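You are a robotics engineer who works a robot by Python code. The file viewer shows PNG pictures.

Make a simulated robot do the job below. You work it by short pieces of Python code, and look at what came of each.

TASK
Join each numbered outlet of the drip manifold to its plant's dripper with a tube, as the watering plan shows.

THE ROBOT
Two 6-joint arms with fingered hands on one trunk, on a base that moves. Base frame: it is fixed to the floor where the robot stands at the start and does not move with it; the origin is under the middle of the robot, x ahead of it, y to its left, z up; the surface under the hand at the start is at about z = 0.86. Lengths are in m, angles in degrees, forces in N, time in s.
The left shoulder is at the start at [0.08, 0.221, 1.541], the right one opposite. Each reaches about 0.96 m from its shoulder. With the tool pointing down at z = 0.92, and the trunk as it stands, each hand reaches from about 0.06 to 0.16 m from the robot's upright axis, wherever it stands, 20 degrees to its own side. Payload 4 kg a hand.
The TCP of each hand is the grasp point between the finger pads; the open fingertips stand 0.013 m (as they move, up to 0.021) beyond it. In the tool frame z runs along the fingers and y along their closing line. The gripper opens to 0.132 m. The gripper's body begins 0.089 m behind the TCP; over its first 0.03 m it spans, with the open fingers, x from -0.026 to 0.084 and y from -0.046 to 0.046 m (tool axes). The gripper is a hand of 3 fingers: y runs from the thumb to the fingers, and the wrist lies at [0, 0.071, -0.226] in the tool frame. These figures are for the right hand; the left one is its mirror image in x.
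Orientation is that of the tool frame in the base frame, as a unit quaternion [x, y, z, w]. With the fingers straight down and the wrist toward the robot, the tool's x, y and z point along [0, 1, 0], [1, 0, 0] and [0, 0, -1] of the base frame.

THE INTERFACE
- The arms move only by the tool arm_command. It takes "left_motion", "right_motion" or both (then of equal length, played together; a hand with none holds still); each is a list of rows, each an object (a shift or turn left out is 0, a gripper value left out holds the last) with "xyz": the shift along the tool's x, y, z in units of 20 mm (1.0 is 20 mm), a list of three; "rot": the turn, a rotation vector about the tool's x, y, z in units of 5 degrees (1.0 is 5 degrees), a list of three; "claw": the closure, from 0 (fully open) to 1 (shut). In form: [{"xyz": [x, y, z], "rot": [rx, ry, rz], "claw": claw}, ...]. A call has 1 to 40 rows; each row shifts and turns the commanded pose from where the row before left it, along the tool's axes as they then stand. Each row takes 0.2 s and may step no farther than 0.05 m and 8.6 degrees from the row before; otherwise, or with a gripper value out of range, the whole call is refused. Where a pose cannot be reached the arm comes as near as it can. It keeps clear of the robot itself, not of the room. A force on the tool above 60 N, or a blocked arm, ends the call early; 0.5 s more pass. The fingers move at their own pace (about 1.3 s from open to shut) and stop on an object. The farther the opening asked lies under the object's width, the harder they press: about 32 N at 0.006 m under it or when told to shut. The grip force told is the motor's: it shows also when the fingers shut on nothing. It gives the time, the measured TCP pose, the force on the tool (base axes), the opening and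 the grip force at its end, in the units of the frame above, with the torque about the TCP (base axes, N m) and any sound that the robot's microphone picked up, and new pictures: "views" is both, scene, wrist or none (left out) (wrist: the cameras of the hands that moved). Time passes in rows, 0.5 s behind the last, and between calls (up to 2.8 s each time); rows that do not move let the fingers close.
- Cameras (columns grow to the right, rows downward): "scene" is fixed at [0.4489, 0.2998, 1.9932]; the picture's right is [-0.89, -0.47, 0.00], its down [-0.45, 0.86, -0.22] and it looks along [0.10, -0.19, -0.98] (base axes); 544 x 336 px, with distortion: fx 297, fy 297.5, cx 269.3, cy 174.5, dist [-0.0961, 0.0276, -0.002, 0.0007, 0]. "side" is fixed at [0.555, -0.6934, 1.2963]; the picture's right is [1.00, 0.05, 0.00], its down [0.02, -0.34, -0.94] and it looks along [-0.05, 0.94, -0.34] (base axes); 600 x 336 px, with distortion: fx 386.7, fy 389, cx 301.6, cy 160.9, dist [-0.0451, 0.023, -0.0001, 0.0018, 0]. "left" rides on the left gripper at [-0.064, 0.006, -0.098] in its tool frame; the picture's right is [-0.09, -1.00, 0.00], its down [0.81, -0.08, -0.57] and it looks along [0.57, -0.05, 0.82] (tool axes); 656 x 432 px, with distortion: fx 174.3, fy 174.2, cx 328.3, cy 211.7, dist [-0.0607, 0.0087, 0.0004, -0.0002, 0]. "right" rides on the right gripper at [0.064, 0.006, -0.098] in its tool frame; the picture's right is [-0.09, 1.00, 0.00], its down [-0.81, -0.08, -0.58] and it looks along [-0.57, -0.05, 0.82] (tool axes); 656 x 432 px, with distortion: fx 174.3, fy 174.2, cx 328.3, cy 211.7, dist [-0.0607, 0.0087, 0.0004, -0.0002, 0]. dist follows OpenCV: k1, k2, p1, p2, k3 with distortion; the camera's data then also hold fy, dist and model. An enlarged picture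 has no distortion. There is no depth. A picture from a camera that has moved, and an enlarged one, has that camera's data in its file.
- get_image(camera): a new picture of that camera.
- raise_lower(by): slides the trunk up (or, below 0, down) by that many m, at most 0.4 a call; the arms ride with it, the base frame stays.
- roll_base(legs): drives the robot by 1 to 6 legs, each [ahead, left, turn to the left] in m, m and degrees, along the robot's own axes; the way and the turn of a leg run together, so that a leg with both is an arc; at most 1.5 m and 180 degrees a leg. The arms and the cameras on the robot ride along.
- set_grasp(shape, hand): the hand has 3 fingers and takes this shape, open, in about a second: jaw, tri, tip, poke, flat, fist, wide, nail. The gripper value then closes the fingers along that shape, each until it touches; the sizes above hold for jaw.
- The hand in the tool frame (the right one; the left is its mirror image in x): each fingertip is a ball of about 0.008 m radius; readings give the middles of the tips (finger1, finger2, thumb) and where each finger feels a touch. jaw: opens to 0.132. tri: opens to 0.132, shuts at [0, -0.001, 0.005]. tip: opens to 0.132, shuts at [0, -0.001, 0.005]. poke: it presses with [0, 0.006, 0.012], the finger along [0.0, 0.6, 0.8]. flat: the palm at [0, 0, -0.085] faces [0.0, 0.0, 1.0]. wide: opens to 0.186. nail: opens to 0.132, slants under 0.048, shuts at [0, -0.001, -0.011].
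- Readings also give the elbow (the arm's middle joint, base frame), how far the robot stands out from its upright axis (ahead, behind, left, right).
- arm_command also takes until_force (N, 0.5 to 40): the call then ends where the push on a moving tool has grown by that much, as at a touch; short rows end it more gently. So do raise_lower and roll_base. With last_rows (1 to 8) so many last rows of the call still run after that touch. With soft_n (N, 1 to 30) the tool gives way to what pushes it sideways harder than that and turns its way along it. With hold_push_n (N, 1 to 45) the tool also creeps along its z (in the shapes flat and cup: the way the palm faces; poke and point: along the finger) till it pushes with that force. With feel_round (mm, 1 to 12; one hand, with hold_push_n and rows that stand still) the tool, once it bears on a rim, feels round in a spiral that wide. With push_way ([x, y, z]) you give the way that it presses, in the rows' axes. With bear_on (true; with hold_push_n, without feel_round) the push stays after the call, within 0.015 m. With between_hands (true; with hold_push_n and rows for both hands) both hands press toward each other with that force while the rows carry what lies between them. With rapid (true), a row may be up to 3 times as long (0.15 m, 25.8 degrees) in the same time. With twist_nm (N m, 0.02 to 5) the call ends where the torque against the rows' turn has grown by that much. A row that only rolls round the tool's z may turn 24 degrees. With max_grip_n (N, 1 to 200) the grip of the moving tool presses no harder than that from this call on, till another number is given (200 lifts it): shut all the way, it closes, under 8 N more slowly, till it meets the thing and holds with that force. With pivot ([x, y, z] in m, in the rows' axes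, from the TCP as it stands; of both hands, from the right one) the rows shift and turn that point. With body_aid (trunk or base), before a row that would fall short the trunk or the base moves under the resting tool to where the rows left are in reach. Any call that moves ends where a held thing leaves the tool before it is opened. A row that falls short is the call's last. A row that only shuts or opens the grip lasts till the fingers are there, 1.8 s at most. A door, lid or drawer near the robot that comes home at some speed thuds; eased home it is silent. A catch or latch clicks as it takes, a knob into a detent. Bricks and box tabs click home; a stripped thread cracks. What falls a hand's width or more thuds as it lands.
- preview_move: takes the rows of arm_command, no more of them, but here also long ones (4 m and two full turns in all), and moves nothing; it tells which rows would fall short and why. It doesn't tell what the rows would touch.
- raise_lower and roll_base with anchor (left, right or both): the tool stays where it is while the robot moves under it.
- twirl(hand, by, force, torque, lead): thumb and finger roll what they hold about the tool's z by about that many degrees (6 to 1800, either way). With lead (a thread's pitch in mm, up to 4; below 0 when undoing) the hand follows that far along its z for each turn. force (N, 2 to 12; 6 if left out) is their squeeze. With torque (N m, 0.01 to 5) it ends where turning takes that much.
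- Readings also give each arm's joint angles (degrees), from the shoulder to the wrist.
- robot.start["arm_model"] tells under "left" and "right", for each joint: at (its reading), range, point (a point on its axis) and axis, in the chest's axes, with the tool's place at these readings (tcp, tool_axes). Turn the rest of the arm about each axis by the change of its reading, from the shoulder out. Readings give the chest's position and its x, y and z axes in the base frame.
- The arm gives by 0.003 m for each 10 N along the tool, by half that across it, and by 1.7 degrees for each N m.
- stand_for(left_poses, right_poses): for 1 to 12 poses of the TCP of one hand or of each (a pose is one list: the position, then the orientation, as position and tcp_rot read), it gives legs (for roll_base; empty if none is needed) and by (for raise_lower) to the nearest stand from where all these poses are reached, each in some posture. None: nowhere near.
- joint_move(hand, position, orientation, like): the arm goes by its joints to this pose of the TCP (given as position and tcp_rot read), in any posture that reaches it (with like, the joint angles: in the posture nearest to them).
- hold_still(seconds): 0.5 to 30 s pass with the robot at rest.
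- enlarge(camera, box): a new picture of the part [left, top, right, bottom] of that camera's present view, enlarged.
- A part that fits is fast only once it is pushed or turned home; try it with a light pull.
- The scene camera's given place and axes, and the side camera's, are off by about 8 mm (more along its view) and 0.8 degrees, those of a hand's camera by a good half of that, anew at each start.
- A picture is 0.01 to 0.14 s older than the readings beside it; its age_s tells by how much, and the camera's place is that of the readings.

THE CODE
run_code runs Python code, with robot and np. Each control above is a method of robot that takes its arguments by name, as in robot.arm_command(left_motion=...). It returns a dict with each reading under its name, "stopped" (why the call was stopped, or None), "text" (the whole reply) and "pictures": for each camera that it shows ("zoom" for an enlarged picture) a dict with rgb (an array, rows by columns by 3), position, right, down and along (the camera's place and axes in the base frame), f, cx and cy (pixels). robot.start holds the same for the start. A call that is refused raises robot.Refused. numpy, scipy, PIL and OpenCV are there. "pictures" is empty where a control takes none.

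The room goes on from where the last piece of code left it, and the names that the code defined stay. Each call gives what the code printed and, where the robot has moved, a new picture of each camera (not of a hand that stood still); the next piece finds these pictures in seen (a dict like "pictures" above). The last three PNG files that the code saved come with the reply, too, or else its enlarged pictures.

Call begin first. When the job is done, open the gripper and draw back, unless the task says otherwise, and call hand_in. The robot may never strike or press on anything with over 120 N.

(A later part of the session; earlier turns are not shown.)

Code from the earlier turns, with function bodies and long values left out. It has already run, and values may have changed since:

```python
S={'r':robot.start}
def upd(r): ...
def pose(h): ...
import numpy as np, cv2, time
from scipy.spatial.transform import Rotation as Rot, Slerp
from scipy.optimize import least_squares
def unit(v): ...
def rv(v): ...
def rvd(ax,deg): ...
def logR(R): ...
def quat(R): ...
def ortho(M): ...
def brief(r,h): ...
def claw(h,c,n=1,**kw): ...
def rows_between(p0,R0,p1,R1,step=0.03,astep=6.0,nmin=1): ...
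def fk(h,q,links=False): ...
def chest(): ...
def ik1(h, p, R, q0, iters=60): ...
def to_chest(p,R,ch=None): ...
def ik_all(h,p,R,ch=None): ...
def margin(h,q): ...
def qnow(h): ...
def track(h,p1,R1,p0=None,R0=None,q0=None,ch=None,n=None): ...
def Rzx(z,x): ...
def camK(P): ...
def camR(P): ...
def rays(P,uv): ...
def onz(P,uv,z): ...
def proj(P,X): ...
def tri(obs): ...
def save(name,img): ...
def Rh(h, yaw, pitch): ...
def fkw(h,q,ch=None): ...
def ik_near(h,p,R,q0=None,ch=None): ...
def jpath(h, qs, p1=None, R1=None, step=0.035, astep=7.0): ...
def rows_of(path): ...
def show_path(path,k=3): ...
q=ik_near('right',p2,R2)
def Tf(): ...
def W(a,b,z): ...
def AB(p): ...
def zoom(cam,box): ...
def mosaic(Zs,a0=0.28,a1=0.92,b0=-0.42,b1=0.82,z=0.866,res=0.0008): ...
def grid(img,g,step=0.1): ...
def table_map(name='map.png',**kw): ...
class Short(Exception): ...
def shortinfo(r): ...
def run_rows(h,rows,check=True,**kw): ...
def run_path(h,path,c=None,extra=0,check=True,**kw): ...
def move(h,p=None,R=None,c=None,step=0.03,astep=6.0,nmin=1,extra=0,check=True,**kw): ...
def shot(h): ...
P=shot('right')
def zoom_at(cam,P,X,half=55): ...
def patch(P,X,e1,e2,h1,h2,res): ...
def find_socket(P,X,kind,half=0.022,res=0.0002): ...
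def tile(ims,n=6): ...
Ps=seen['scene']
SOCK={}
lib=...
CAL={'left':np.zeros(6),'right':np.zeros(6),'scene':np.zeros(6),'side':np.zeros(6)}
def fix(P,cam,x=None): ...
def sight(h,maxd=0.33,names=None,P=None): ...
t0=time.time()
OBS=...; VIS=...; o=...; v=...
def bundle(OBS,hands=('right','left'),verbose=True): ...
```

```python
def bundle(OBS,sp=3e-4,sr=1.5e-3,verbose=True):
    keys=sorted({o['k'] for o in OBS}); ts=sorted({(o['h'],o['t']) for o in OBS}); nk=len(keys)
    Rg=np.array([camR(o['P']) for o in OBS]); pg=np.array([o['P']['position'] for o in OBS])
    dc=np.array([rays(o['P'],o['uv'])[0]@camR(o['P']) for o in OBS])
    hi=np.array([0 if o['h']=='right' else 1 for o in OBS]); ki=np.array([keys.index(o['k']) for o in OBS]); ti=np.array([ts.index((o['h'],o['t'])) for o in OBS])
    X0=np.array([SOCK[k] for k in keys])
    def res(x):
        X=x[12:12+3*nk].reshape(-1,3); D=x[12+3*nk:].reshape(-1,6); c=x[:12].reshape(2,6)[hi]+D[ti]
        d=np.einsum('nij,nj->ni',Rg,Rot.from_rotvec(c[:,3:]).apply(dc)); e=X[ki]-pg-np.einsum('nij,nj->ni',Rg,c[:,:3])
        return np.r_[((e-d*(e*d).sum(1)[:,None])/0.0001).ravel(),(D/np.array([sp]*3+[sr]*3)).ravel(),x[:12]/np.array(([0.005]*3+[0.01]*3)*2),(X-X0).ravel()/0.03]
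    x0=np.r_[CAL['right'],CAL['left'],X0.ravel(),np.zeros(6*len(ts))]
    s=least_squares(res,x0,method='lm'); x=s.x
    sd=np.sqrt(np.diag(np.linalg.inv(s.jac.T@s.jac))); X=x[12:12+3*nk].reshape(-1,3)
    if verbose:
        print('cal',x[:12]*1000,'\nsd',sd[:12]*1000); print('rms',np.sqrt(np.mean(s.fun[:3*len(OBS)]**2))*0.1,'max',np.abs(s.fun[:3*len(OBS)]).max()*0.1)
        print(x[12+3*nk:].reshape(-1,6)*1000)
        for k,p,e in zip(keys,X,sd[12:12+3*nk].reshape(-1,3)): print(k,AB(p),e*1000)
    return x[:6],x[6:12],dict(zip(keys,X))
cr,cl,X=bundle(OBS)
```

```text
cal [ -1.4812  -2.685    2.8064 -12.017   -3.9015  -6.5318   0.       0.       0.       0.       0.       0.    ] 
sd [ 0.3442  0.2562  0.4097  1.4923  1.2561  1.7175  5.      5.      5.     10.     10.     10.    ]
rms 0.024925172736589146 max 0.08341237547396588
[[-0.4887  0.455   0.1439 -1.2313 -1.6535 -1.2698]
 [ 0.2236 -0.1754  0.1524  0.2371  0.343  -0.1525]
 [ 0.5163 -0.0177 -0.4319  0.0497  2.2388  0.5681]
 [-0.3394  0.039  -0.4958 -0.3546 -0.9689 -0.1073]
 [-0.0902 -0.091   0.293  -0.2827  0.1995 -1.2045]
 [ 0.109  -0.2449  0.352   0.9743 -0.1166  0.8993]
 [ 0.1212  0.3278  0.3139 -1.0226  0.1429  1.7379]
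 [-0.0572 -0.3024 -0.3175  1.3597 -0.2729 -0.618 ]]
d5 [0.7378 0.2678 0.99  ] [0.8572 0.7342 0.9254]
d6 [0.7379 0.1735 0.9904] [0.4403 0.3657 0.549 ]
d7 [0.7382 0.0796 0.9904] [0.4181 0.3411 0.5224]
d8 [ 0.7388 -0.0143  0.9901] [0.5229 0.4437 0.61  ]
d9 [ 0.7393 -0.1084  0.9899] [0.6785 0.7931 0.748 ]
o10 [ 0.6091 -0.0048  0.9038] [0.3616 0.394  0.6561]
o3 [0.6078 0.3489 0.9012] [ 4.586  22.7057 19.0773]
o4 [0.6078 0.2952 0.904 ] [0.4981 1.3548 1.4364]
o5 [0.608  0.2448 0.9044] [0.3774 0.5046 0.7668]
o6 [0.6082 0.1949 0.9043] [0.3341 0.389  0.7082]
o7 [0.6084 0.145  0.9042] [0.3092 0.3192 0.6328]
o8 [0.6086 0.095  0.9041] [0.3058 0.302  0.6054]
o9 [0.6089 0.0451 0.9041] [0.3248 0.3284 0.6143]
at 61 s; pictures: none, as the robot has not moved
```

```python
CAL['right']=cr
TH=np.radians(-7.95)
for n in range(1,11):
    SOCK['o%d'%n]=X['o7']+Tf()[1]*0.05*(7-n); SOCK['d%d'%n]=X['d7']+Tf()[1]*0.094*(7-n)
r=move('right',W(0.62,-0.05,1.08),Rh('right',10,35)); 
r=move('right',[0.58,-0.36,1.08],Rh('right',-10,45)); brief(r,'right')
r=move('left',[0.58,0.55,1.06],Rh('left',20,45)); brief(r,'left')
VIS=[]
for a,b,z,yaw,pit in [(0.62,0.45,1.02,5,45),(0.66,0.5,1.05,-20,30),(0.6,0.40,1.0,-50,45),(0.56,0.36,0.96,-85,72),(0.55,0.36,0.96,-8,80),(0.56,0.40,0.97,60,70),(0.62,0.42,1.02,25,50),(0.67,0.42,1.04,-20,10)]:
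    try:
        r=move('left',W(a,b,z),Rh('left',yaw,pit),extra=1); brief(r,'left')
    except Short as e: print(e); continue
    o,v=sight('left',maxd=0.28);OBS+=o;VIS+=v
save('v.png',tile(VIS,10))
cr,cl,X=bundle(OBS)
```

```text
t 65.4 stop None right p [0.5798, -0.362, 1.0798] F [0.5, 0.0, 0.6] T [0.0, 0.0, 0.03] gap 0.1321 gf 0.0 q [29.3, 0.4, 0.0, 108.0, 52.7, -83.5, 59.7]
t 68.5 stop None left p [0.5807, 0.5516, 1.0597] F [0.7, 0.3, -0.1] T [0.02, -0.01, 0.0] gap 0.132 gf 0.1 q [46.4, 14.2, 0.0, 87.6, 54.9, -85.1, 49.8]
t 70.7 stop None left p [0.677, 0.3585, 1.0203] F [0.4, -0.2, 0.1] T [-0.01, 0.02, 0.02] gap 0.132 gf 0.0 q [24.3, 14.1, 0.0, 81.4, 54.2, -75.8, 49.2]
t 72.4 stop None left p [0.722, 0.4032, 1.0524] F [0.3, -0.3, -0.1] T [-0.04, 0.03, 0.0] gap 0.132 gf 0.0 q [33.4, 33.8, 0.0, 48.0, 66.9, -93.5, 9.3]
t 74.0 stop None left p [0.6478, 0.3136, 0.9988] F [0.2, -0.3, 0.7] T [0.0, -0.04, -0.03] gap 0.132 gf 0.0 q [26.8, 35.8, 0.0, 43.9, 47.3, -113.7, 2.1]
left hand would fall short: row 2, 3, 4, 6 (row 2: joint 5 at its end (1 is at the shoulder); short by 0.004 m and 2.0 degrees; no clear posture reaches the last pose from here; it does with the base 0.6 m ahead and 0.0 to the left; it does with the tool turned by [23.0, -18.0, 7.0] degrees about the base axes; with body_aid the robot looks for a place from which the rows are in reach)
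left fingertips at the last pose, as now bent (base frame): [[0.68, 0.274, 0.959], [0.678, 0.297, 0.951], [0.531, 0.272, 0.956]]
t 76.4 stop None left p [0.5937, 0.2799, 0.9602] F [-1.0, 0.5, -0.4] T [0.0, -0.03, -0.04] gap 0.132 gf 0.2 q [15.5, 19.2, 0.0, 74.5, 40.5, -100.6, 68.1]
t 79.2 stop None left p [0.6122, 0.3197, 0.969] F [0.9, 0.0, -1.3] T [0.02, 0.0, 0.0] gap 0.132 gf 0.0 q [8.9, 8.1, 0.0, 89.4, 14.0, -55.2, 130.2]
t 81.0 stop None left p [0.6713, 0.3304, 1.0212] F [0.8, -0.7, -0.3] T [-0.02, 0.0, 0.0] gap 0.132 gf 0.1 q [14.7, 9.5, 0.0, 89.8, 39.0, -60.2, 77.7]
t 83.7 stop None left p [0.7214, 0.3242, 1.0408] F [0.1, 0.1, 0.1] T [0.0, 0.03, -0.04] gap 0.132 gf 0.1 q [28.4, 26.9, 0.0, 44.8, 83.1, -86.5, -11.9]
cal [ -1.5144  -2.8553   2.475  -10.6797  -3.8129  -4.3172  -0.9174   1.9422 -11.5746  -6.8359 -10.9381   8.2574] 
sd [0.3249 0.2422 0.3284 1.3457 1.1426 1.2412 0.3603 0.2961 0.3752 1.4237 1.2916 1.3741]
rms 0.02378122443759864 max 0.07684063628143889
[[-0.2011  0.0647  0.7458 -0.5641 -0.9587 -0.2586]
 [ 0.1991 -0.2305  0.1544  0.7854  0.5169  0.1821]
 [-0.0026  0.1589 -0.6353  0.1246  0.818   0.5829]
 [ 0.2396 -0.3255  0.3295  0.6293  0.287  -0.0623]
 [-0.2537 -0.1268  0.0361  0.3988 -1.098  -0.7072]
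 [-0.1782  0.2191 -0.8537 -0.0451 -0.4163  0.2136]
 [ 0.1937  0.2471  0.1815 -1.4828  0.605   0.2354]
 [-0.5787  0.5165  0.1852 -1.5787 -1.9982 -1.0817]
 [ 0.2892 -0.1282  0.1532  0.0683  0.931  -0.1468]
 [ 0.5591  0.0262 -0.4135 -0.2303  2.823   0.6521]
 [-0.1922  0.1003 -0.5252 -0.6896 -0.3763  0.242 ]
 [-0.2749 -0.0448  0.2152 -0.252  -1.1969 -1.4321]
 [-0.0231 -0.247   0.3105  0.9839 -1.1391  1.0599]
 [ 0.1452  0.2147  0.3047 -0.3999  0.4531  1.7154]
 [ 0.0699 -0.4481 -0.2211  1.858   0.4175 -1.1059]]
d1 [0.7408 0.6402 0.9912] [1.0367 0.832  0.9328]
d2 [0.741  0.5465 0.9906] [0.6375 0.448  0.6055]
d3 [0.7405 0.4524 0.9907] [0.4838 0.3522 0.5198]
d4 [0.74   0.3585 0.9909] [0.4704 0.4068 0.5539]
d5 [0.7398 0.2646 0.9906] [0.2871 0.2929 0.3884]
d6 [0.7392 0.1702 0.9908] [0.3202 0.284  0.4087]
d7 [0.7389 0.0762 0.9908] [0.3368 0.3035 0.3962]
d8 [ 0.7388 -0.0178  0.9904] [0.4576 0.4085 0.5329]
d9 [ 0.7387 -0.1119  0.9902] [0.5927 0.7301 0.6867]
o1 [0.6104 0.4429 0.9048] [0.3261 0.319  0.5561]
o10 [ 0.6092 -0.0074  0.9039] [0.3335 0.3589 0.4919]
o2 [0.6102 0.3929 0.9048] [0.2832 0.2952 0.5484]
o3 [0.61   0.3429 0.9047] [0.2491 0.2623 0.4259]
o4 [0.6099 0.2928 0.9044] [0.2317 0.2444 0.3954]
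o5 [0.6098 0.2426 0.9045] [0.224  0.2398 0.3849]
o6 [0.6096 0.1925 0.9044] [0.2251 0.2526 0.389 ]
o7 [0.6095 0.1425 0.9044] [0.2367 0.2618 0.4005]
o8 [0.6094 0.0926 0.9042] [0.2611 0.2794 0.4054]
o9 [0.6093 0.0426 0.9042] [0.2948 0.3119 0.4385]
at 84 s; pictures: scene, right, left, side, v.png
```

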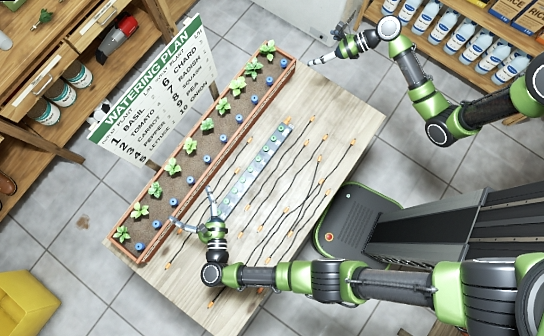

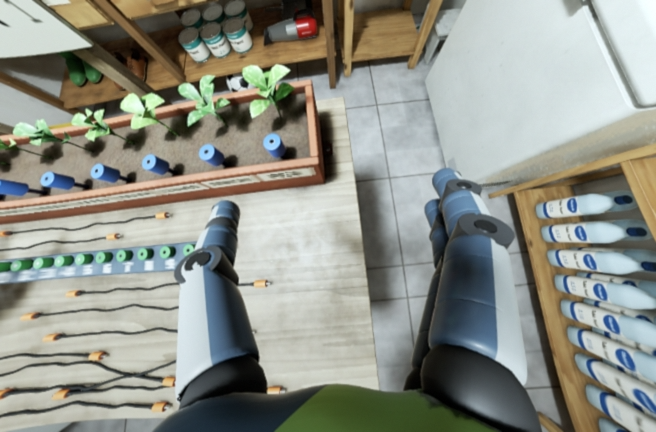

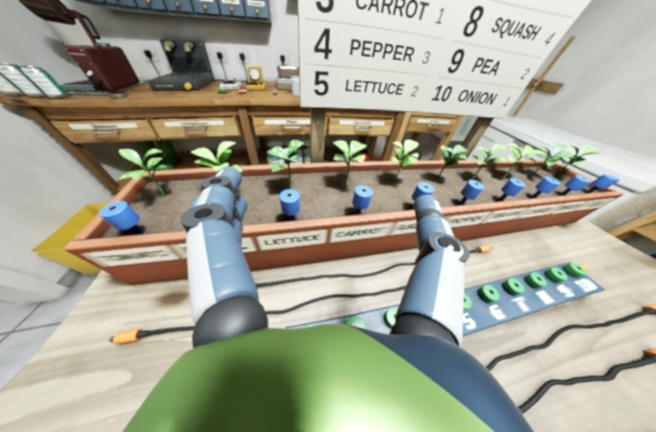

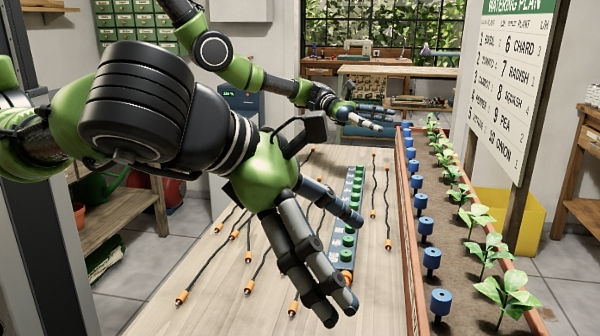

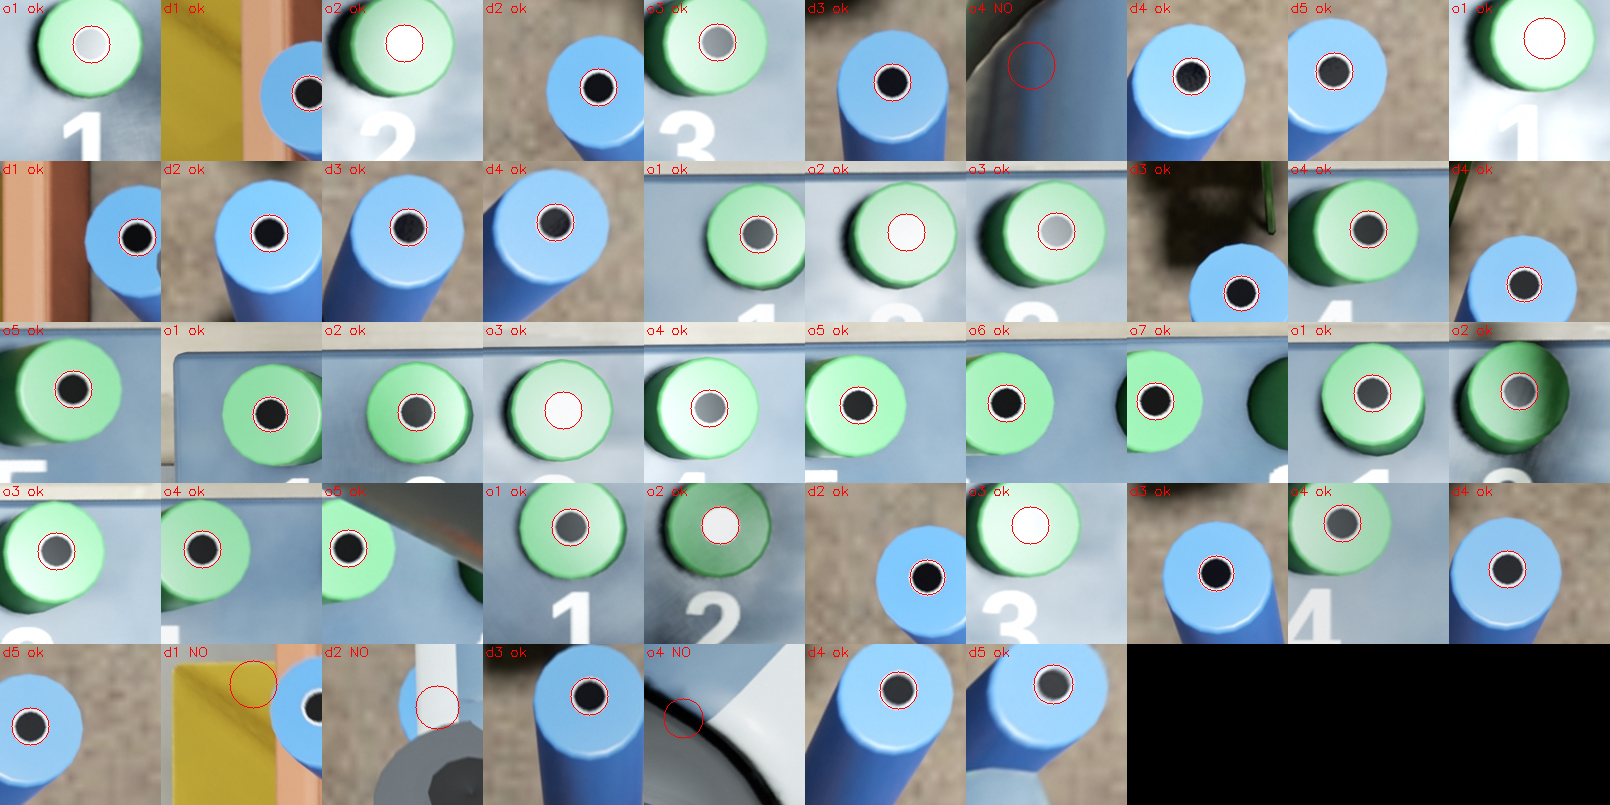

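```python
CAL['right'],CAL['left']=cr,cl
for k in X: SOCK[k]=X[k].copy()
SOCK['d10']=X['d9']+(X['d9']-X['d3'])/6
r=move('left',[0.6,0.55,1.08],Rh('left',10,35)); 
r=move('left',[0.40,0.72,1.12],Rh('left',50,35)); brief(r,'left')
def cal_fixed(cam,half):
    P=shot(cam); obs=[];vis=[]
    for k,Xs in SOCK.items():
        Zp=zoom_at(cam,fix(P,cam),Xs,half=half)
        Xf,sc,rad,rms,im=find_socket(fix(Zp,cam),Xs,k[0],half=0.03)
        vis.append(im)
        if sc>8 and rms<0.5 and 0.0025<rad<0.0055: obs.append((Zp,proj(fix(Zp,cam),Xf)[0],Xs))
        else: print('bad',k,sc,rad,rms)
    def res(x): return np.r_[np.concatenate([proj(fix(Zp,cam,x),Xs)[0]-uv for Zp,uv,Xs in obs]),x/np.array([0.015]*3+[0.02]*3)*0.5]
    s=least_squares(res,np.zeros(6),loss='soft_l1',x_scale=1e-3); print(cam,s.x*1000,np.abs(s.fun[:-6]).max(),np.median(np.abs(s.fun[:-6])))
    return s.x,vis
x,vis=cal_fixed('scene',46); save('v.png',tile([v[::2,::2] for v in vis],10))
```

```text
t 88.5 stop None left p [0.4039, 0.7192, 1.1186] F [-0.5, 0.7, -0.9] T [0.0, 0.05, -0.02] gap 0.132 gf 0.1 q [69.7, 8.3, 0.0, 100.2, 56.7, -77.7, 52.6]
scene [ 7.092   6.5733  3.146  -0.5379 -5.4381  3.5778] 0.559109377112236 0.16598708419357422
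at 88 s; pictures: scene, left, side, v.png
```

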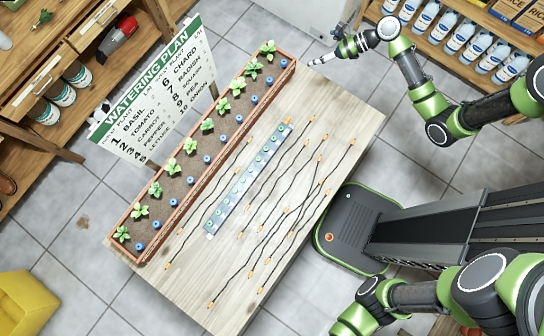

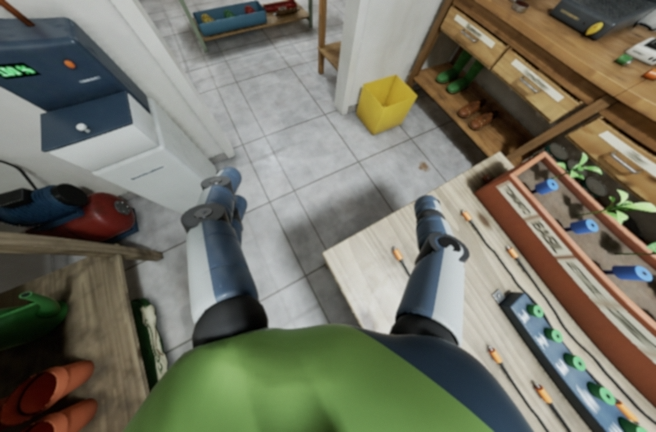

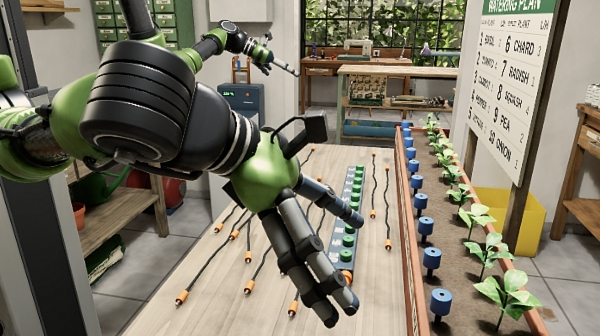

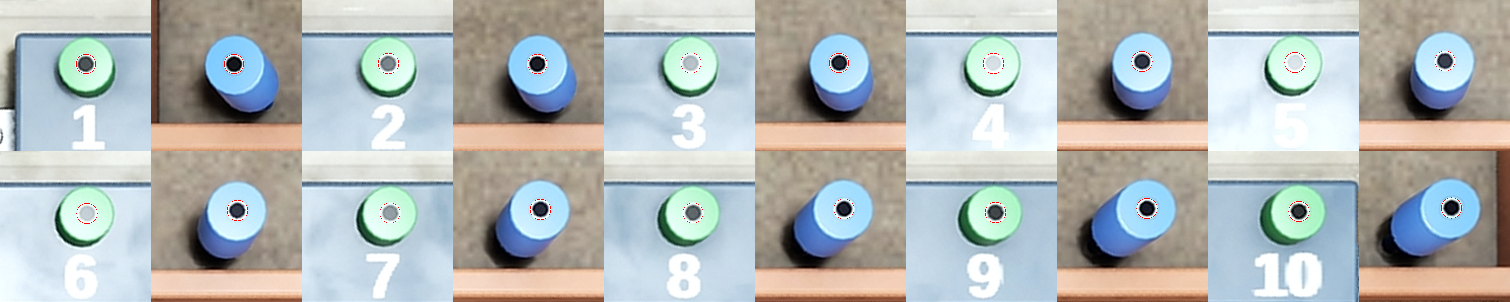

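```python
CAL['scene']=x
import pickle
def persist(): pickle.dump(dict(CAL=CAL,SOCK=SOCK,TH=TH),open('state.pkl','wb'))
persist()
r=claw('right',0.55)
r=move('right',W(0.52,-0.2,0.98),Rh('right',20,55)); brief(r,'right')
r=move('right',W(0.54,-0.16,0.91),Rh('right',70,70),extra=1); brief(r,'right')
P=fix(shot('right'),'right'); Xp=W(0.538,-0.135,0.866)
Za=fix(zoom_at('right',P,Xp,55),'right')
Zs=fix(zoom_at('scene',fix(shot('scene'),'scene'),Xp,46),'scene')
r=move('right',W(0.55,-0.135,0.92),Rh('right',-8,60),extra=1); brief(r,'right')
P=fix(shot('right'),'right'); Zb=fix(zoom_at('right',P,Xp,55),'right')
save('a.png',Za['rgb']);save('b.png',Zb['rgb'])
```

```text
t 92.2 stop None right p [0.4848, -0.2708, 0.9804] F [-0.2, 0.4, 0.4] T [-0.01, 0.01, 0.01] gap 0.059 gf 0.1 q [27.9, -5.5, 0.0, 102.2, 51.6, -104.7, 39.3]
Traceback (most recent call last):
  File "code23", line 8, in <module>
    r=move('right',W(0.54,-0.16,0.91),Rh('right',70,70),extra=1); brief(r,'right')
Short: right hand would fall short: row 5, 6, 7, 8, 9 (row 5: joint 5 at its end (1 is at the shoulder); short by 0.008 m and 6.0 degrees; no clear posture reaches the last pose from here; it does with the base 0.0 m ahead and -0.2 to the left; it does with the tool turned by [7.0, -13.0, -4.0] degrees about the base axes; with body_aid the robot looks for a place from which the rows are in reach)
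right fingertips at the last pose, as now bent (base frame): [[0.553, -0.232, 0.91], [0.546, -0.253, 0.901], [0.479, -0.217, 0.906]]
at 92 s; pictures: scene, right, side
```

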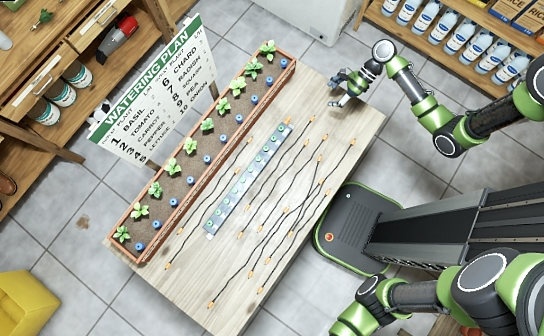

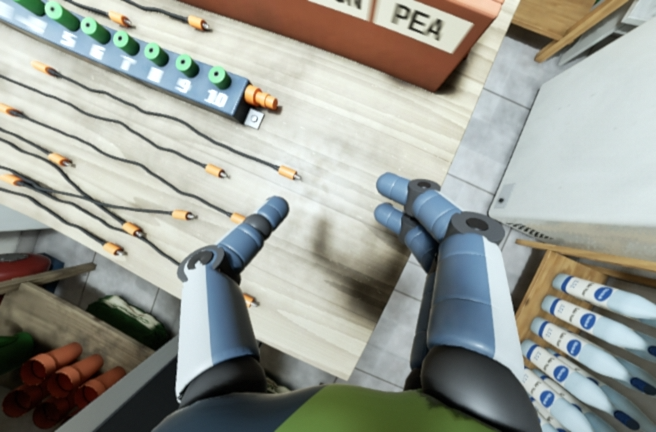

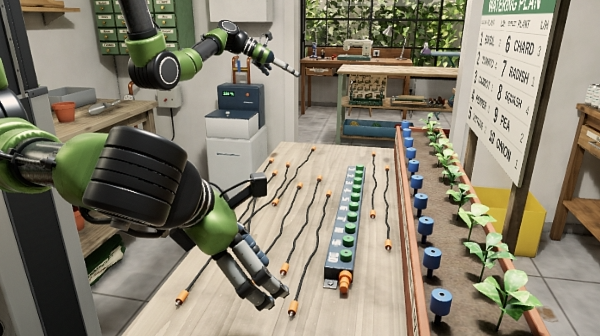

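```python
Xp=W(0.538,-0.135,0.866)
r=move('right',W(0.54,-0.135,0.915),Rh('right',-8,60),extra=1); brief(r,'right')
P=fix(shot('right'),'right'); Za=fix(zoom_at('right',P,Xp,55),'right')
r=move('right',W(0.54,-0.135,0.915),Rh('right',35,90),extra=1); brief(r,'right')
P=fix(shot('right'),'right'); Zb=fix(zoom_at('right',P,Xp,55),'right')
save('a.png',Za['rgb']);save('b.png',Zb['rgb'])
```

```text
t 93.7 stop None right p [0.5176, -0.2053, 0.916] F [-0.2, 0.3, -0.5] T [0.0, 0.0, -0.03] gap 0.059 gf 0.1 q [7.2, -9.2, 0.0, 96.9, 44.4, -65.2, 68.5]
t 95.9 stop None right p [0.5148, -0.2087, 0.9153] F [-0.1, 0.2, 0.6] T [0.02, -0.02, 0.0] gap 0.059 gf 0.1 q [5.8, 15.3, 0.0, 72.7, 32.2, -113.4, 55.0]
at 96 s; pictures: scene, right, side, a.png, b.png
```

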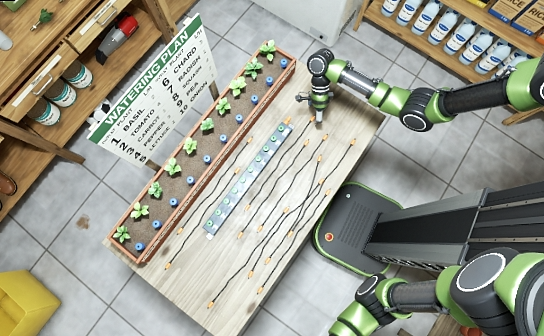

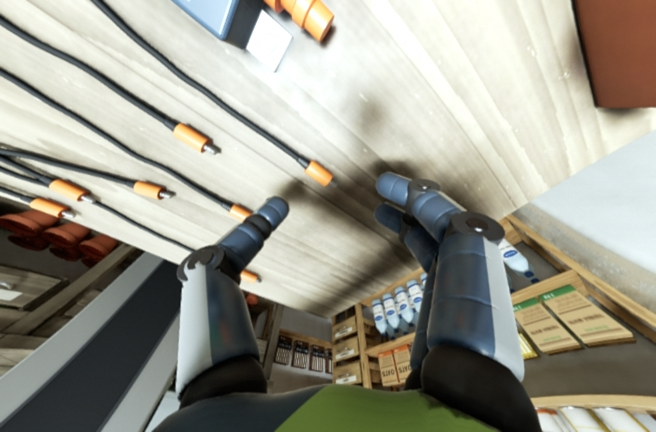

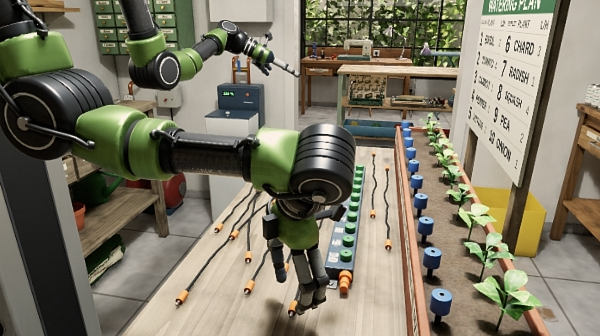

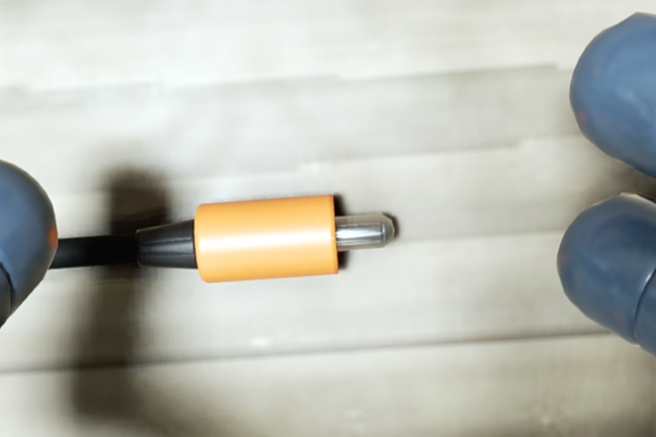

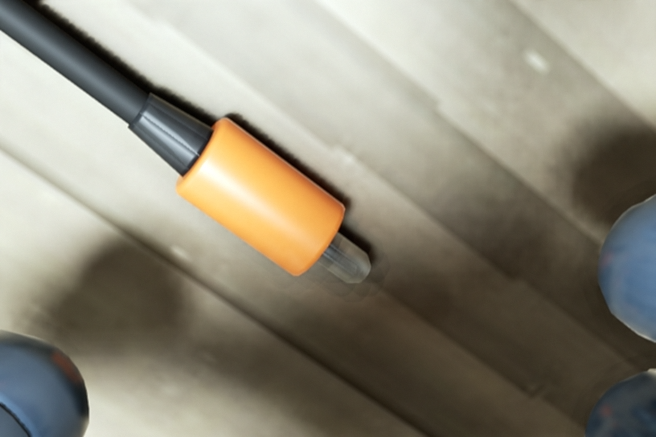

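```python
lib=r'''
def pp(P,X):
    Xc=(np.array(X).reshape(-1,3)-P['position'])@camR(P); return Xc[:,:2]/Xc[:,2:]*P['f']+[P['cx'],P['cy']]
def orange(img):
    f=cv2.GaussianBlur(img,(0,0),1.0); hsv=cv2.cvtColor(f,cv2.COLOR_RGB2HSV)
    m=(hsv[...,0]>=6)&(hsv[...,0]<=30)&(hsv[...,1]>115)&(hsv[...,2]>70)
    return cv2.morphologyEx(m.astype(np.uint8),cv2.MORPH_OPEN,np.ones((3,3),np.uint8))
def blob_near(img,uv,close=15,minarea=150):
    m=cv2.morphologyEx(orange(img),cv2.MORPH_CLOSE,np.ones((close,close),np.uint8))
    cs,_=cv2.findContours(m,cv2.RETR_EXTERNAL,cv2.CHAIN_APPROX_NONE); cs=[c for c in cs if cv2.contourArea(c)>minarea]
    if not cs: return None
    c=max(cs,key=lambda c:cv2.pointPolygonTest(c,(float(uv[0]),float(uv[1])),True))
    return c[:,0].astype(float)
def circ(c,d,r,n=40):
    e1=unit(np.cross(d,[0.31,0.53,0.79])); e2=np.cross(d,e1); t=np.linspace(0,2*np.pi,n,endpoint=False)
    return c+r*(np.cos(t)[:,None]*e1+np.sin(t)[:,None]*e2)
def cyl_hull(P,c,d,L,r):
    uv=pp(P,np.r_[circ(c+d*L/2,d,r),circ(c-d*L/2,d,r)])
    i=cv2.convexHull(uv.astype(np.float32),returnPoints=False)[:,0]; return uv[i]
def sdist(H,pts):
    E=np.roll(H,-1,0)-H; N=np.c_[E[:,1],-E[:,0]]; N/=np.linalg.norm(N,axis=1)[:,None]+1e-12
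    if ((H.mean(0)-H[0])@N[0])>0: N=-N
    return ((pts[:,None]-H[None])*N[None]).sum(2).max(1)
def dirv(az,el): return np.array([np.cos(az)*np.cos(el),np.sin(az)*np.cos(el),np.sin(el)])
def draw_poly(im,H,col=(255,0,0)): cv2.polylines(im,[np.round(H*8).astype(np.int32)],True,col,1,cv2.LINE_AA,3)
'''
open('lib8.py','w').write(lib); exec(lib)
ca=blob_near(Za['rgb'],(265,240)); cb=blob_near(Zb['rgb'],(260,195))
def res(x): 
    return np.r_[sdist(cyl_hull(Za,x[:3],dirv(x[3],x[4]),x[5],x[6]),ca),sdist(cyl_hull(Zb,x[:3],dirv(x[3],x[4]),x[5],x[6]),cb)]
s=least_squares(res,np.r_[Xp,np.radians(-98),0,0.024,0.0065],x_scale=[1e-3]*3+[.02,.02,1e-3,1e-3],loss='soft_l1',diff_step=1e-5)
x=s.x; print(AB(x[:3]),np.degrees(x[3:5]),x[5:],np.abs(s.fun).mean())
d=dirv(x[3],x[4])
pts=onz(Za,[(394,229),(336,231),(137,247),(195,243),(360,214),(360,249),(138,230),(140,266),(193,220),(197,269),(90,238),(92,266)],x[2])
print(np.c_[(pts-x[:3])@d,(pts-x[:3])@np.cross([0,0,1],d)]*1000)
```

```text
[ 0.5355 -0.1253  0.8667] [-98.0038   0.2622] [0.0211 0.0061] 4.8454879685832495
[[ 20.568    0.0378]
 [ 11.332    0.4041]
 [-20.8875   0.1999]
 [-11.4365   0.1529]
 [ 15.3432   2.8331]
 [ 14.9459  -2.7628]
 [-20.4687   2.9322]
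 [-20.6872  -2.9141]
 [-11.4346   3.8768]
 [-11.4809  -4.0737]
 [-28.3928   2.2201]
 [-28.5125  -2.3442]]
at 96 s; pictures: none, as the robot has not moved
```

```python
lib=r'''
def hull_pts(c,step=2.0):
    H=cv2.convexHull(c.astype(np.float32))[:,0].astype(float); out=[]
    for a,b in zip(H,np.roll(H,-1,0)):
        n=max(1,int(np.linalg.norm(b-a)/step)); out+=[a+(b-a)*i/n for i in range(n)]
    return np.array(out)
def orange(img):
    f=cv2.GaussianBlur(img,(0,0),1.0); hsv=cv2.cvtColor(f,cv2.COLOR_RGB2HSV)
    m=(hsv[...,0]>=5)&(hsv[...,0]<=32)&(((hsv[...,1]>115)&(hsv[...,2]>70))|((hsv[...,1]>70)&(hsv[...,2]>235)))
    return cv2.morphologyEx(m.astype(np.uint8),cv2.MORPH_OPEN,np.ones((3,3),np.uint8))
'''
open('lib9.py','w').write(lib); exec(lib)
ca=hull_pts(blob_near(Za['rgb'],(265,240),25)); cb=hull_pts(blob_near(Zb['rgb'],(260,195),25))
s=least_squares(res,np.r_[x[:3],np.radians(-98),0.001,0.022,0.0065],x_scale=[1e-3]*3+[.02,.02,1e-3,1e-3],loss='soft_l1')
x=s.x; print(AB(x[:3]),np.degrees(x[3:5]),x[5:],np.abs(s.fun).mean())
ims=[]
for Zp,c in ((Za,ca),(Zb,cb)):
    im=Zp['rgb'].copy(); draw_poly(im,cyl_hull(Zp,x[:3],dirv(x[3],x[4]),x[5],x[6])); draw_poly(im,c,(0,0,255)); ims.append(im)
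save('a.png',tile(ims,2))
```

```text
[ 0.5354 -0.1253  0.8667] [-97.8911   0.2215] [0.0217 0.0064] 1.4547561451699158
at 96 s; pictures: a.png
```

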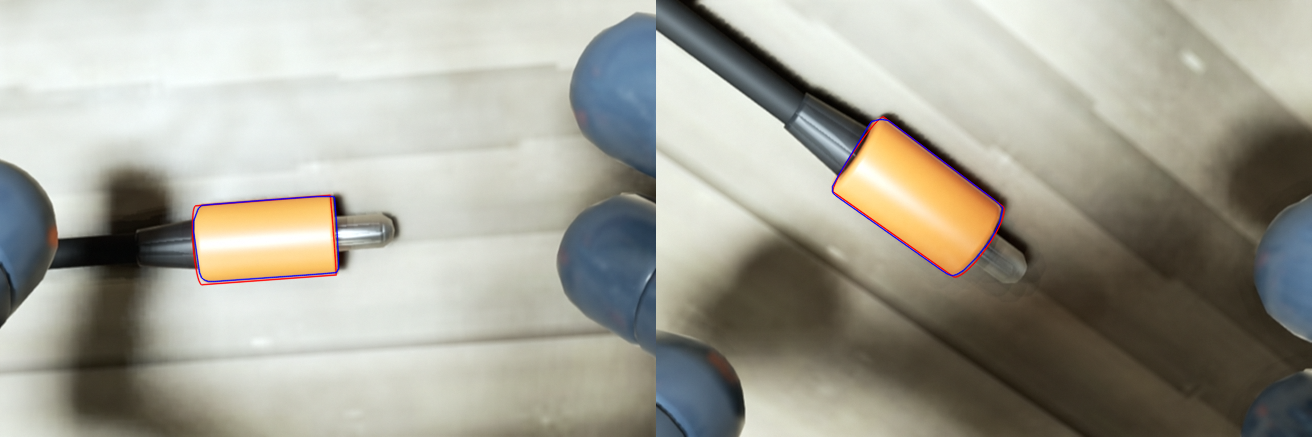

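```python
ZT=0.860; ZP=0.8665
def reach(h,p,R,ch):
    pc,Rc=to_chest(p,R,ch); best=None
    for q0 in ([0,15,0,70,30,-70,60],[0,15,0,70,0,-70,140],[0,15,0,70,20,-90,-30],[0,15,0,70,80,-40,10],[0,15,0,70,-10,-70,-120]):
        q,e=ik1(h,pc,Rc,q0,30)
        if e<5e-4 and q[5]<0 and (best is None or margin(h,q)>margin(h,best)): best=q
    return best
for dz in (0.04,0):
  ch=(np.array([0.003,0,1.5415+dz]),np.eye(3))
  print('dz',dz)
  for a in (0.33,0.45,0.54,0.66):
    print(a,[ (b,None if (q:=reach('right',W(a,b,0.873),Rh('right',82,90),ch)) is None else (int(q[5]),int(q[3]))) for b in (-0.25,-0.13,0,0.1,0.2,0.3)])
for dz in (0.04,0,-0.1):
  ch=(np.array([0.003,0,1.5415+dz]),np.eye(3))
  for yaw in (-8,10,30):
    print('dz',dz,'yaw',yaw)
    for k in ('o10','o5','o1','d10','d6','d3'):
        q=reach('right',SOCK[k]+[0,0,0.018],Rh('right',yaw,0),ch); print('   ',k,None if q is None else np.round(q).tolist())
```

```text
dz 0.04
0.33 [(-0.25, None), (-0.13, None), (0, (-110, 78)), (0.1, (-103, 65)), (0.2, (-93, 41)), (0.3, None)]
0.45 [(-0.25, None), (-0.13, None), (0, (-108, 55)), (0.1, (-98, 34)), (0.2, None), (0.3, None)]
0.54 [(-0.25, (-107, 40)), (-0.13, (-106, 38)), (0, None), (0.1, None), (0.2, None), (0.3, None)]
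0.66 [(-0.25, None), (-0.13, None), (0, None), (0.1, None), (0.2, None), (0.3, None)]
dz 0
0.33 [(-0.25, None), (-0.13, None), (0, None), (0.1, (-110, 75)), (0.2, (-101, 55)), (0.3, None)]
0.45 [(-0.25, None), (-0.13, None), (0, None), (0.1, (-108, 50)), (0.2, None), (0.3, None)]
0.54 [(-0.25, None), (-0.13, None), (0, (-108, 38)), (0.1, None), (0.2, None), (0.3, None)]
0.66 [(-0.25, None), (-0.13, None), (0, None), (0.1, None), (0.2, None), (0.3, None)]
dz 0.04 yaw -8
    o10 None
    o5 None
    o1 None
    d10 [18.0, 18.0, 0.0, 36.0, 116.0, -58.0, -43.0]
    d6 None
    d3 None
dz 0.04 yaw 10
    o10 None
    o5 None
    o1 None
    d10 None
    d6 None
    d3 None
dz 0.04 yaw 30
    o10 None
    o5 None
    o1 None
    d10 None
    d6 None
    d3 None
dz 0 yaw -8
    o10 [-17.0, 5.0, 0.0, 45.0, 158.0, -42.0, -73.0]
    o5 None
    o1 None
    d10 [18.0, 12.0, 0.0, 54.0, 109.0, -54.0, -31.0]
    d6 None
    d3 None
dz 0 yaw 10
    o10 [-4.0, 6.0, 0.0, 43.0, 122.0, -58.0, -50.0]
    o5 None
    o1 None
    d10 [25.0, 23.0, 0.0, 38.0, 97.0, -77.0, -31.0]
    d6 None
    d3 None
dz 0 yaw 30
    o10 [7.0, 23.0, 0.0, 16.0, 100.0, -82.0, -52.0]
    o5 None
    o1 None
    d10 None
    d6 None
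    d3 None
dz -0.1 yaw -8
    o10 [-17.0, -7.0, 0.0, 79.0, 140.0, -23.0, -53.0]
    o5 [-46.0, 23.0, 0.0, 39.0, -151.0, -31.0, -115.0]
    o1 None
    d10 [18.0, 5.0, 0.0, 80.0, 94.0, -50.0, -6.0]
    d6 None
    d3 None
dz -0.1 yaw 10
    o10 [-4.0, -6.0, 0.0, 77.0, 107.0, -49.0, -25.0]
    o5 [-38.0, 16.0, 0.0, 50.0, 151.0, -26.0, -64.0]
    o1 None
    d10 [25.0, 13.0, 0.0, 70.0, 92.0, -75.0, -7.0]
    d6 [-21.0, 21.0, 0.0, 59.0, 108.0, -31.0, -20.0]
    d3 None
dz -0.1 yaw 30
    o10 [7.0, 3.0, 0.0, 68.0, 94.0, -78.0, -19.0]
    o5 [-27.0, 18.0, 0.0, 48.0, 114.0, -48.0, -33.0]
    o1 None
    d10 [29.0, 28.0, 0.0, 48.0, 88.0, -99.0, -14.0]
    d6 [-12.0, 27.0, 0.0, 49.0, 99.0, -59.0, -16.0]
    d3 None
at 96 s; pictures: none, as the robot has not moved
```

```python
lib=r'''
PL,PR=0.022,0.0063
def fit_table_plug(Zp,X0,az0,z=None,show=None):
    z=ZP if z is None else z
    c=blob_near(Zp['rgb'],pp(Zp,X0)[0],close=max(5,int(Zp['f']/np.linalg.norm(X0-Zp['position'])*0.0035)),minarea=40)
    h=hull_pts(c); X1=onz(Zp,cv2.minAreaRect(c.astype(np.float32))[0],z)[0]
    f=lambda x: sdist(cyl_hull(Zp,np.r_[x[:2],z],dirv(x[2],0),PL,PR),h)
    s=min((least_squares(f,np.r_[X1[:2],az0+da],x_scale=[1e-3,1e-3,.03],loss='soft_l1') for da in (0,0.5,-0.5)),key=lambda s:s.cost); x=s.x
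    x[2]=az0+(x[2]-az0+np.pi/2)%np.pi-np.pi/2
    C=np.r_[x[:2],z]; d=dirv(x[2],0)
    im=Zp['rgb'].copy(); draw_poly(im,cyl_hull(Zp,C,d,PL,PR)); draw_poly(im,cyl_hull(Zp,C+d*0.0156,d,0.0092,0.0027),(0,160,255))
    if show: save(show,im)
    return C,x[2],np.abs(s.fun).mean(),im
def look_plug(h,X0,az0,show='plug.png',z=None):
    P=fix(shot(h),h); Zp=fix(zoom_at(h,P,X0,55),h); return fit_table_plug(Zp,X0,az0,z,show)
def trunk(by,anchor=None):
    r=upd(robot.raise_lower(by=float(by),**({'anchor':anchor} if anchor else {})))
    if r['stopped']: raise Short('trunk '+str(r['stopped']))
    return r
def settle(h,p,R,tol=0.0004,n=3,**kw):
    for i in range(n):
        p0,R0=pose(h)
        if np.linalg.norm(p-p0)<tol and np.linalg.norm(logR(R0.T@R))<0.004: break
        move(h,p,R,check=False,extra=1,**kw)
    return S['r']
'''
open('lib10.py','w').write(lib); exec(lib)
r=trunk(0.04,'right'); brief(r,'right'); print(r['trunk travel left (down, up)'])
C=x[:3].copy(); az=np.radians(-97.9); d=dirv(az,0)
Rg=Rzx([0,0,-1],-d); pg=C-d*0.0075; 
r=move('right',np.r_[pg[:2],0.89],Rg,c=0.74,extra=1); brief(r,'right')
C,az,e,im=look_plug('right',C,az); print(AB(C),np.degrees(az),e)
```

```text
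t 97.1 stop None right p [0.5161, -0.209, 0.9131] F [-0.1, -0.2, -0.2] T [-0.01, 0.02, 0.04] gap 0.059 gf 0.0 q [5.8, 17.1, 0.0, 63.4, 30.7, -106.9, 50.9]
[-0.834, 0.006]
t 99.1 stop None right p [0.5132, -0.1918, 0.89] F [-1.0, 0.1, -0.2] T [-0.02, -0.02, 0.0] gap 0.0344 gf 0.0 q [-2.4, 23.7, 0.0, 49.4, 6.8, -112.5, 10.9]
[ 0.5347 -0.1255  0.8665] -98.66873598843897 12.007640125813317
at 99 s; pictures: scene, right, left, side, plug.png
```

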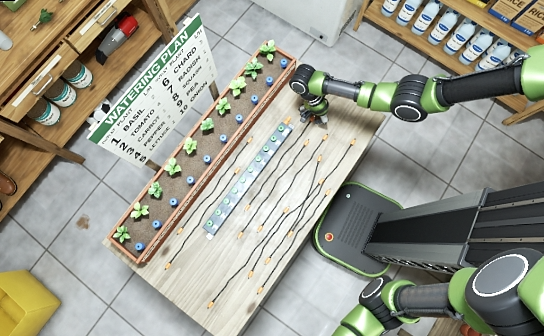

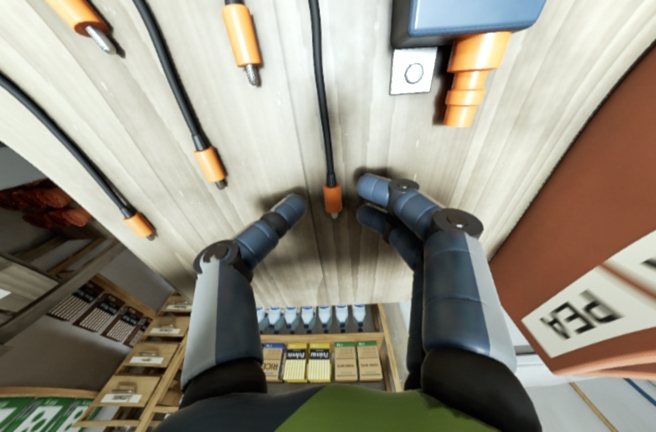

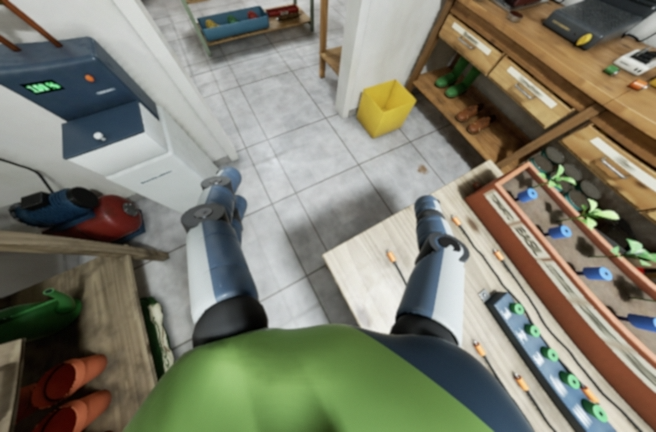

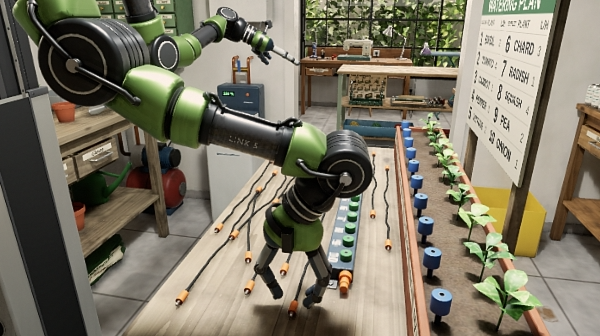

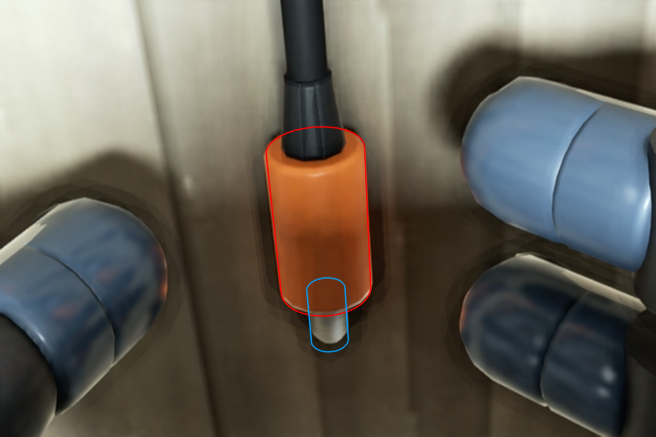

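```python
pg=C-d*0.0075
r=move('right',np.r_[pg[:2],0.879],Rg,extra=1); brief(r,'right')
r=move('right',np.r_[pg[:2],0.868],Rg,step=0.001,until_force=3); brief(r,'right')
r=upd(robot.hold_still(seconds=0.5)); brief(r,'right'); print(r['right_fingertips'])
```

```text
t 99.8 stop None right p [0.514, -0.1895, 0.8787] F [-0.3, -0.1, 0.2] T [-0.01, 0.02, 0.03] gap 0.0344 gf 0.1 q [-2.2, 24.8, 0.0, 45.8, 7.0, -109.9, 10.2]
t 102.2 stop stopped in row 9 (right hand): the force on the tool changed by as much as was asked; the commanded pose now lies on the row's line, as far along as the tool got right p [0.5134, -0.1917, 0.8751] F [0.5, -0.5, -0.7] T [0.01, -0.01, 0.0] gap 0.0356 gf 0.0 q [-2.2, 25.3, 0.0, 44.2, 7.0, -108.7, 10.0]
t 102.7 stop None right p [0.5131, -0.1916, 0.8752] F [0.3, 0.3, 0.6] T [0.02, 0.03, -0.01] gap 0.0354 gf 0.1 q [-2.2, 25.2, 0.0, 44.2, 7.0, -108.7, 10.0]
[[0.0121, 0.0251, 0.0044], [-0.0111, 0.0249, 0.0054], [0.0, -0.0275, 0.0042]]
at 103 s; pictures: scene, right, side
```

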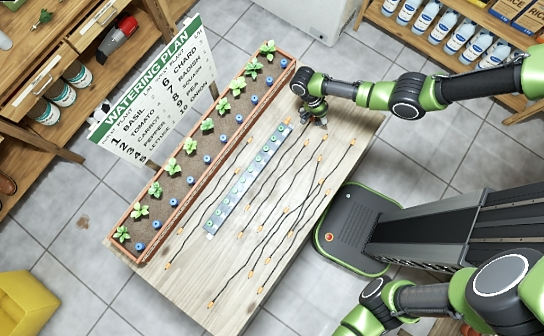

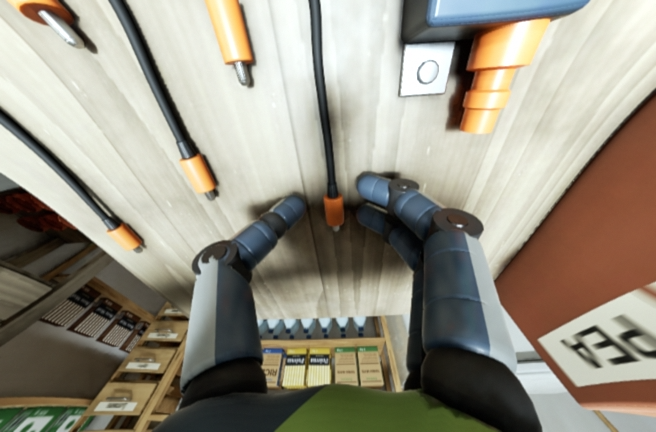

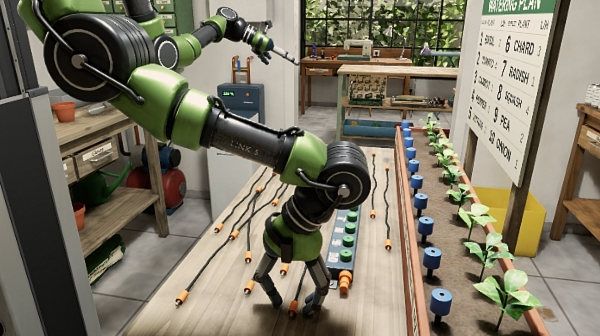

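```python
def step(h,dw=(0,0,0),rot=(0,0,0),n=1,c=None,extra=0,**kw):
    # shift by dw (base axes, m) and turn by rot (base axes, degrees), relative to the commanded pose
    p0,R0=pose(h); rows=rows_between(p0,R0,p0+np.array(dw,float),rv(np.radians(rot))@R0,nmin=n)
    if c is not None:
        for x in rows: x['claw']=float(c)
    return run_rows(h,rows+[{'xyz':[0,0,0]}]*extra,check=False,**kw)
def zt(h,half=55,pt=(0,0,0.005)):
    P=fix(shot(h),h); p,R=pose(h); return fix(zoom_at(h,P,p+R@np.array(pt),half),h)
r=step('right',[0,0,-0.001]); brief(r,'right')
r=claw('right',1.0,max_grip_n=8); brief(r,'right'); print(r['text'])
Z1=zt('right'); save('a.png',Z1['rgb'])
```

```text
t 103.1 stop None right p [0.513, -0.1914, 0.8748] F [0.2, -1.2, 2.7] T [0.02, 0.07, 0.01] gap 0.0356 gf 0.0 q [-2.2, 25.5, 0.0, 43.6, 6.9, -108.4, 10.0]
    right_touch [None, [-0.0127, 0.0242, 0.0141], [0.0003, -0.0296, 0.0139]]
t 103.9 stop None right p [0.5129, -0.1903, 0.8752] F [-1.8, -0.1, 5.2] T [0.05, 0.17, -0.02] gap 0.0234 gf 0.2 q [-2.1, 25.5, 0.0, 43.7, 7.0, -108.5, 9.8]
    right_touch [None, None, [-0.0013, -0.0224, 0.0134]]
time: 103.9
left_position: [0.4034, 0.7198, 1.1571]
left_tcp_rot: [-0.377, 0.805, 0.195, 0.415]
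left_force: [0.1, -0.1, 0.5]
left_mean force: [-0.01, 0.09, 0.02]
left_wrist_torque: [-0.01, 0.02, -0.02]
left_finger_gap: 0.132
left_finger_force: 0.1
left_shape: jaw
left_fingertips: [[-0.0123, 0.0742, 0.0054], [0.012, 0.0737, 0.0052], [-0.0008, -0.0746, 0.0044]]
left_joint angles: [69.7, 8.2, 0.0, 100.5, 56.5, -77.6, 52.7]
left_elbow: [0.1119, 0.3048, 1.2152]
right_position: [0.5129, -0.1903, 0.8752]
right_tcp_rot: [0.755, 0.656, 0.001, -0.001]
right_force: [-1.8, -0.1, 5.2]
right_mean force: [-1.03, -0.01, 4.61]
right_wrist_torque: [0.05, 0.17, -0.02]
right_finger_gap: 0.0234
right_finger_force: 0.2
right_shape: jaw
right_fingertips: [[0.0126, 0.0181, 0.0056], [-0.0127, 0.0189, 0.0051], [-0.0004, -0.0209, 0.0039]]
right_touch: [-, -, [-0.0013, -0.0224, 0.0134]]
right_joint angles: [-2.1, 25.5, 0.0, 43.7, 7.0, -108.5, 9.8]
right_elbow: [0.2746, -0.2151, 1.2566]
right joints allow a turn about the tool's z of: [160.0, -180.0]
trunk travel left (down, up): [-0.833, 0.007]
robot x, y, heading: [0.0015, 0.003, 0.1]
stands out: [0.638, 0.29, 0.789, 0.293]
chest position: [0.002, 0.0013, 1.5808]
chest axes: [[1.0, 0.0, -0.0013], [0.0, 1.0, -0.0012], [0.0013, 0.0012, 1.0]]
at 104 s; pictures: scene, right, side, a.png
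```

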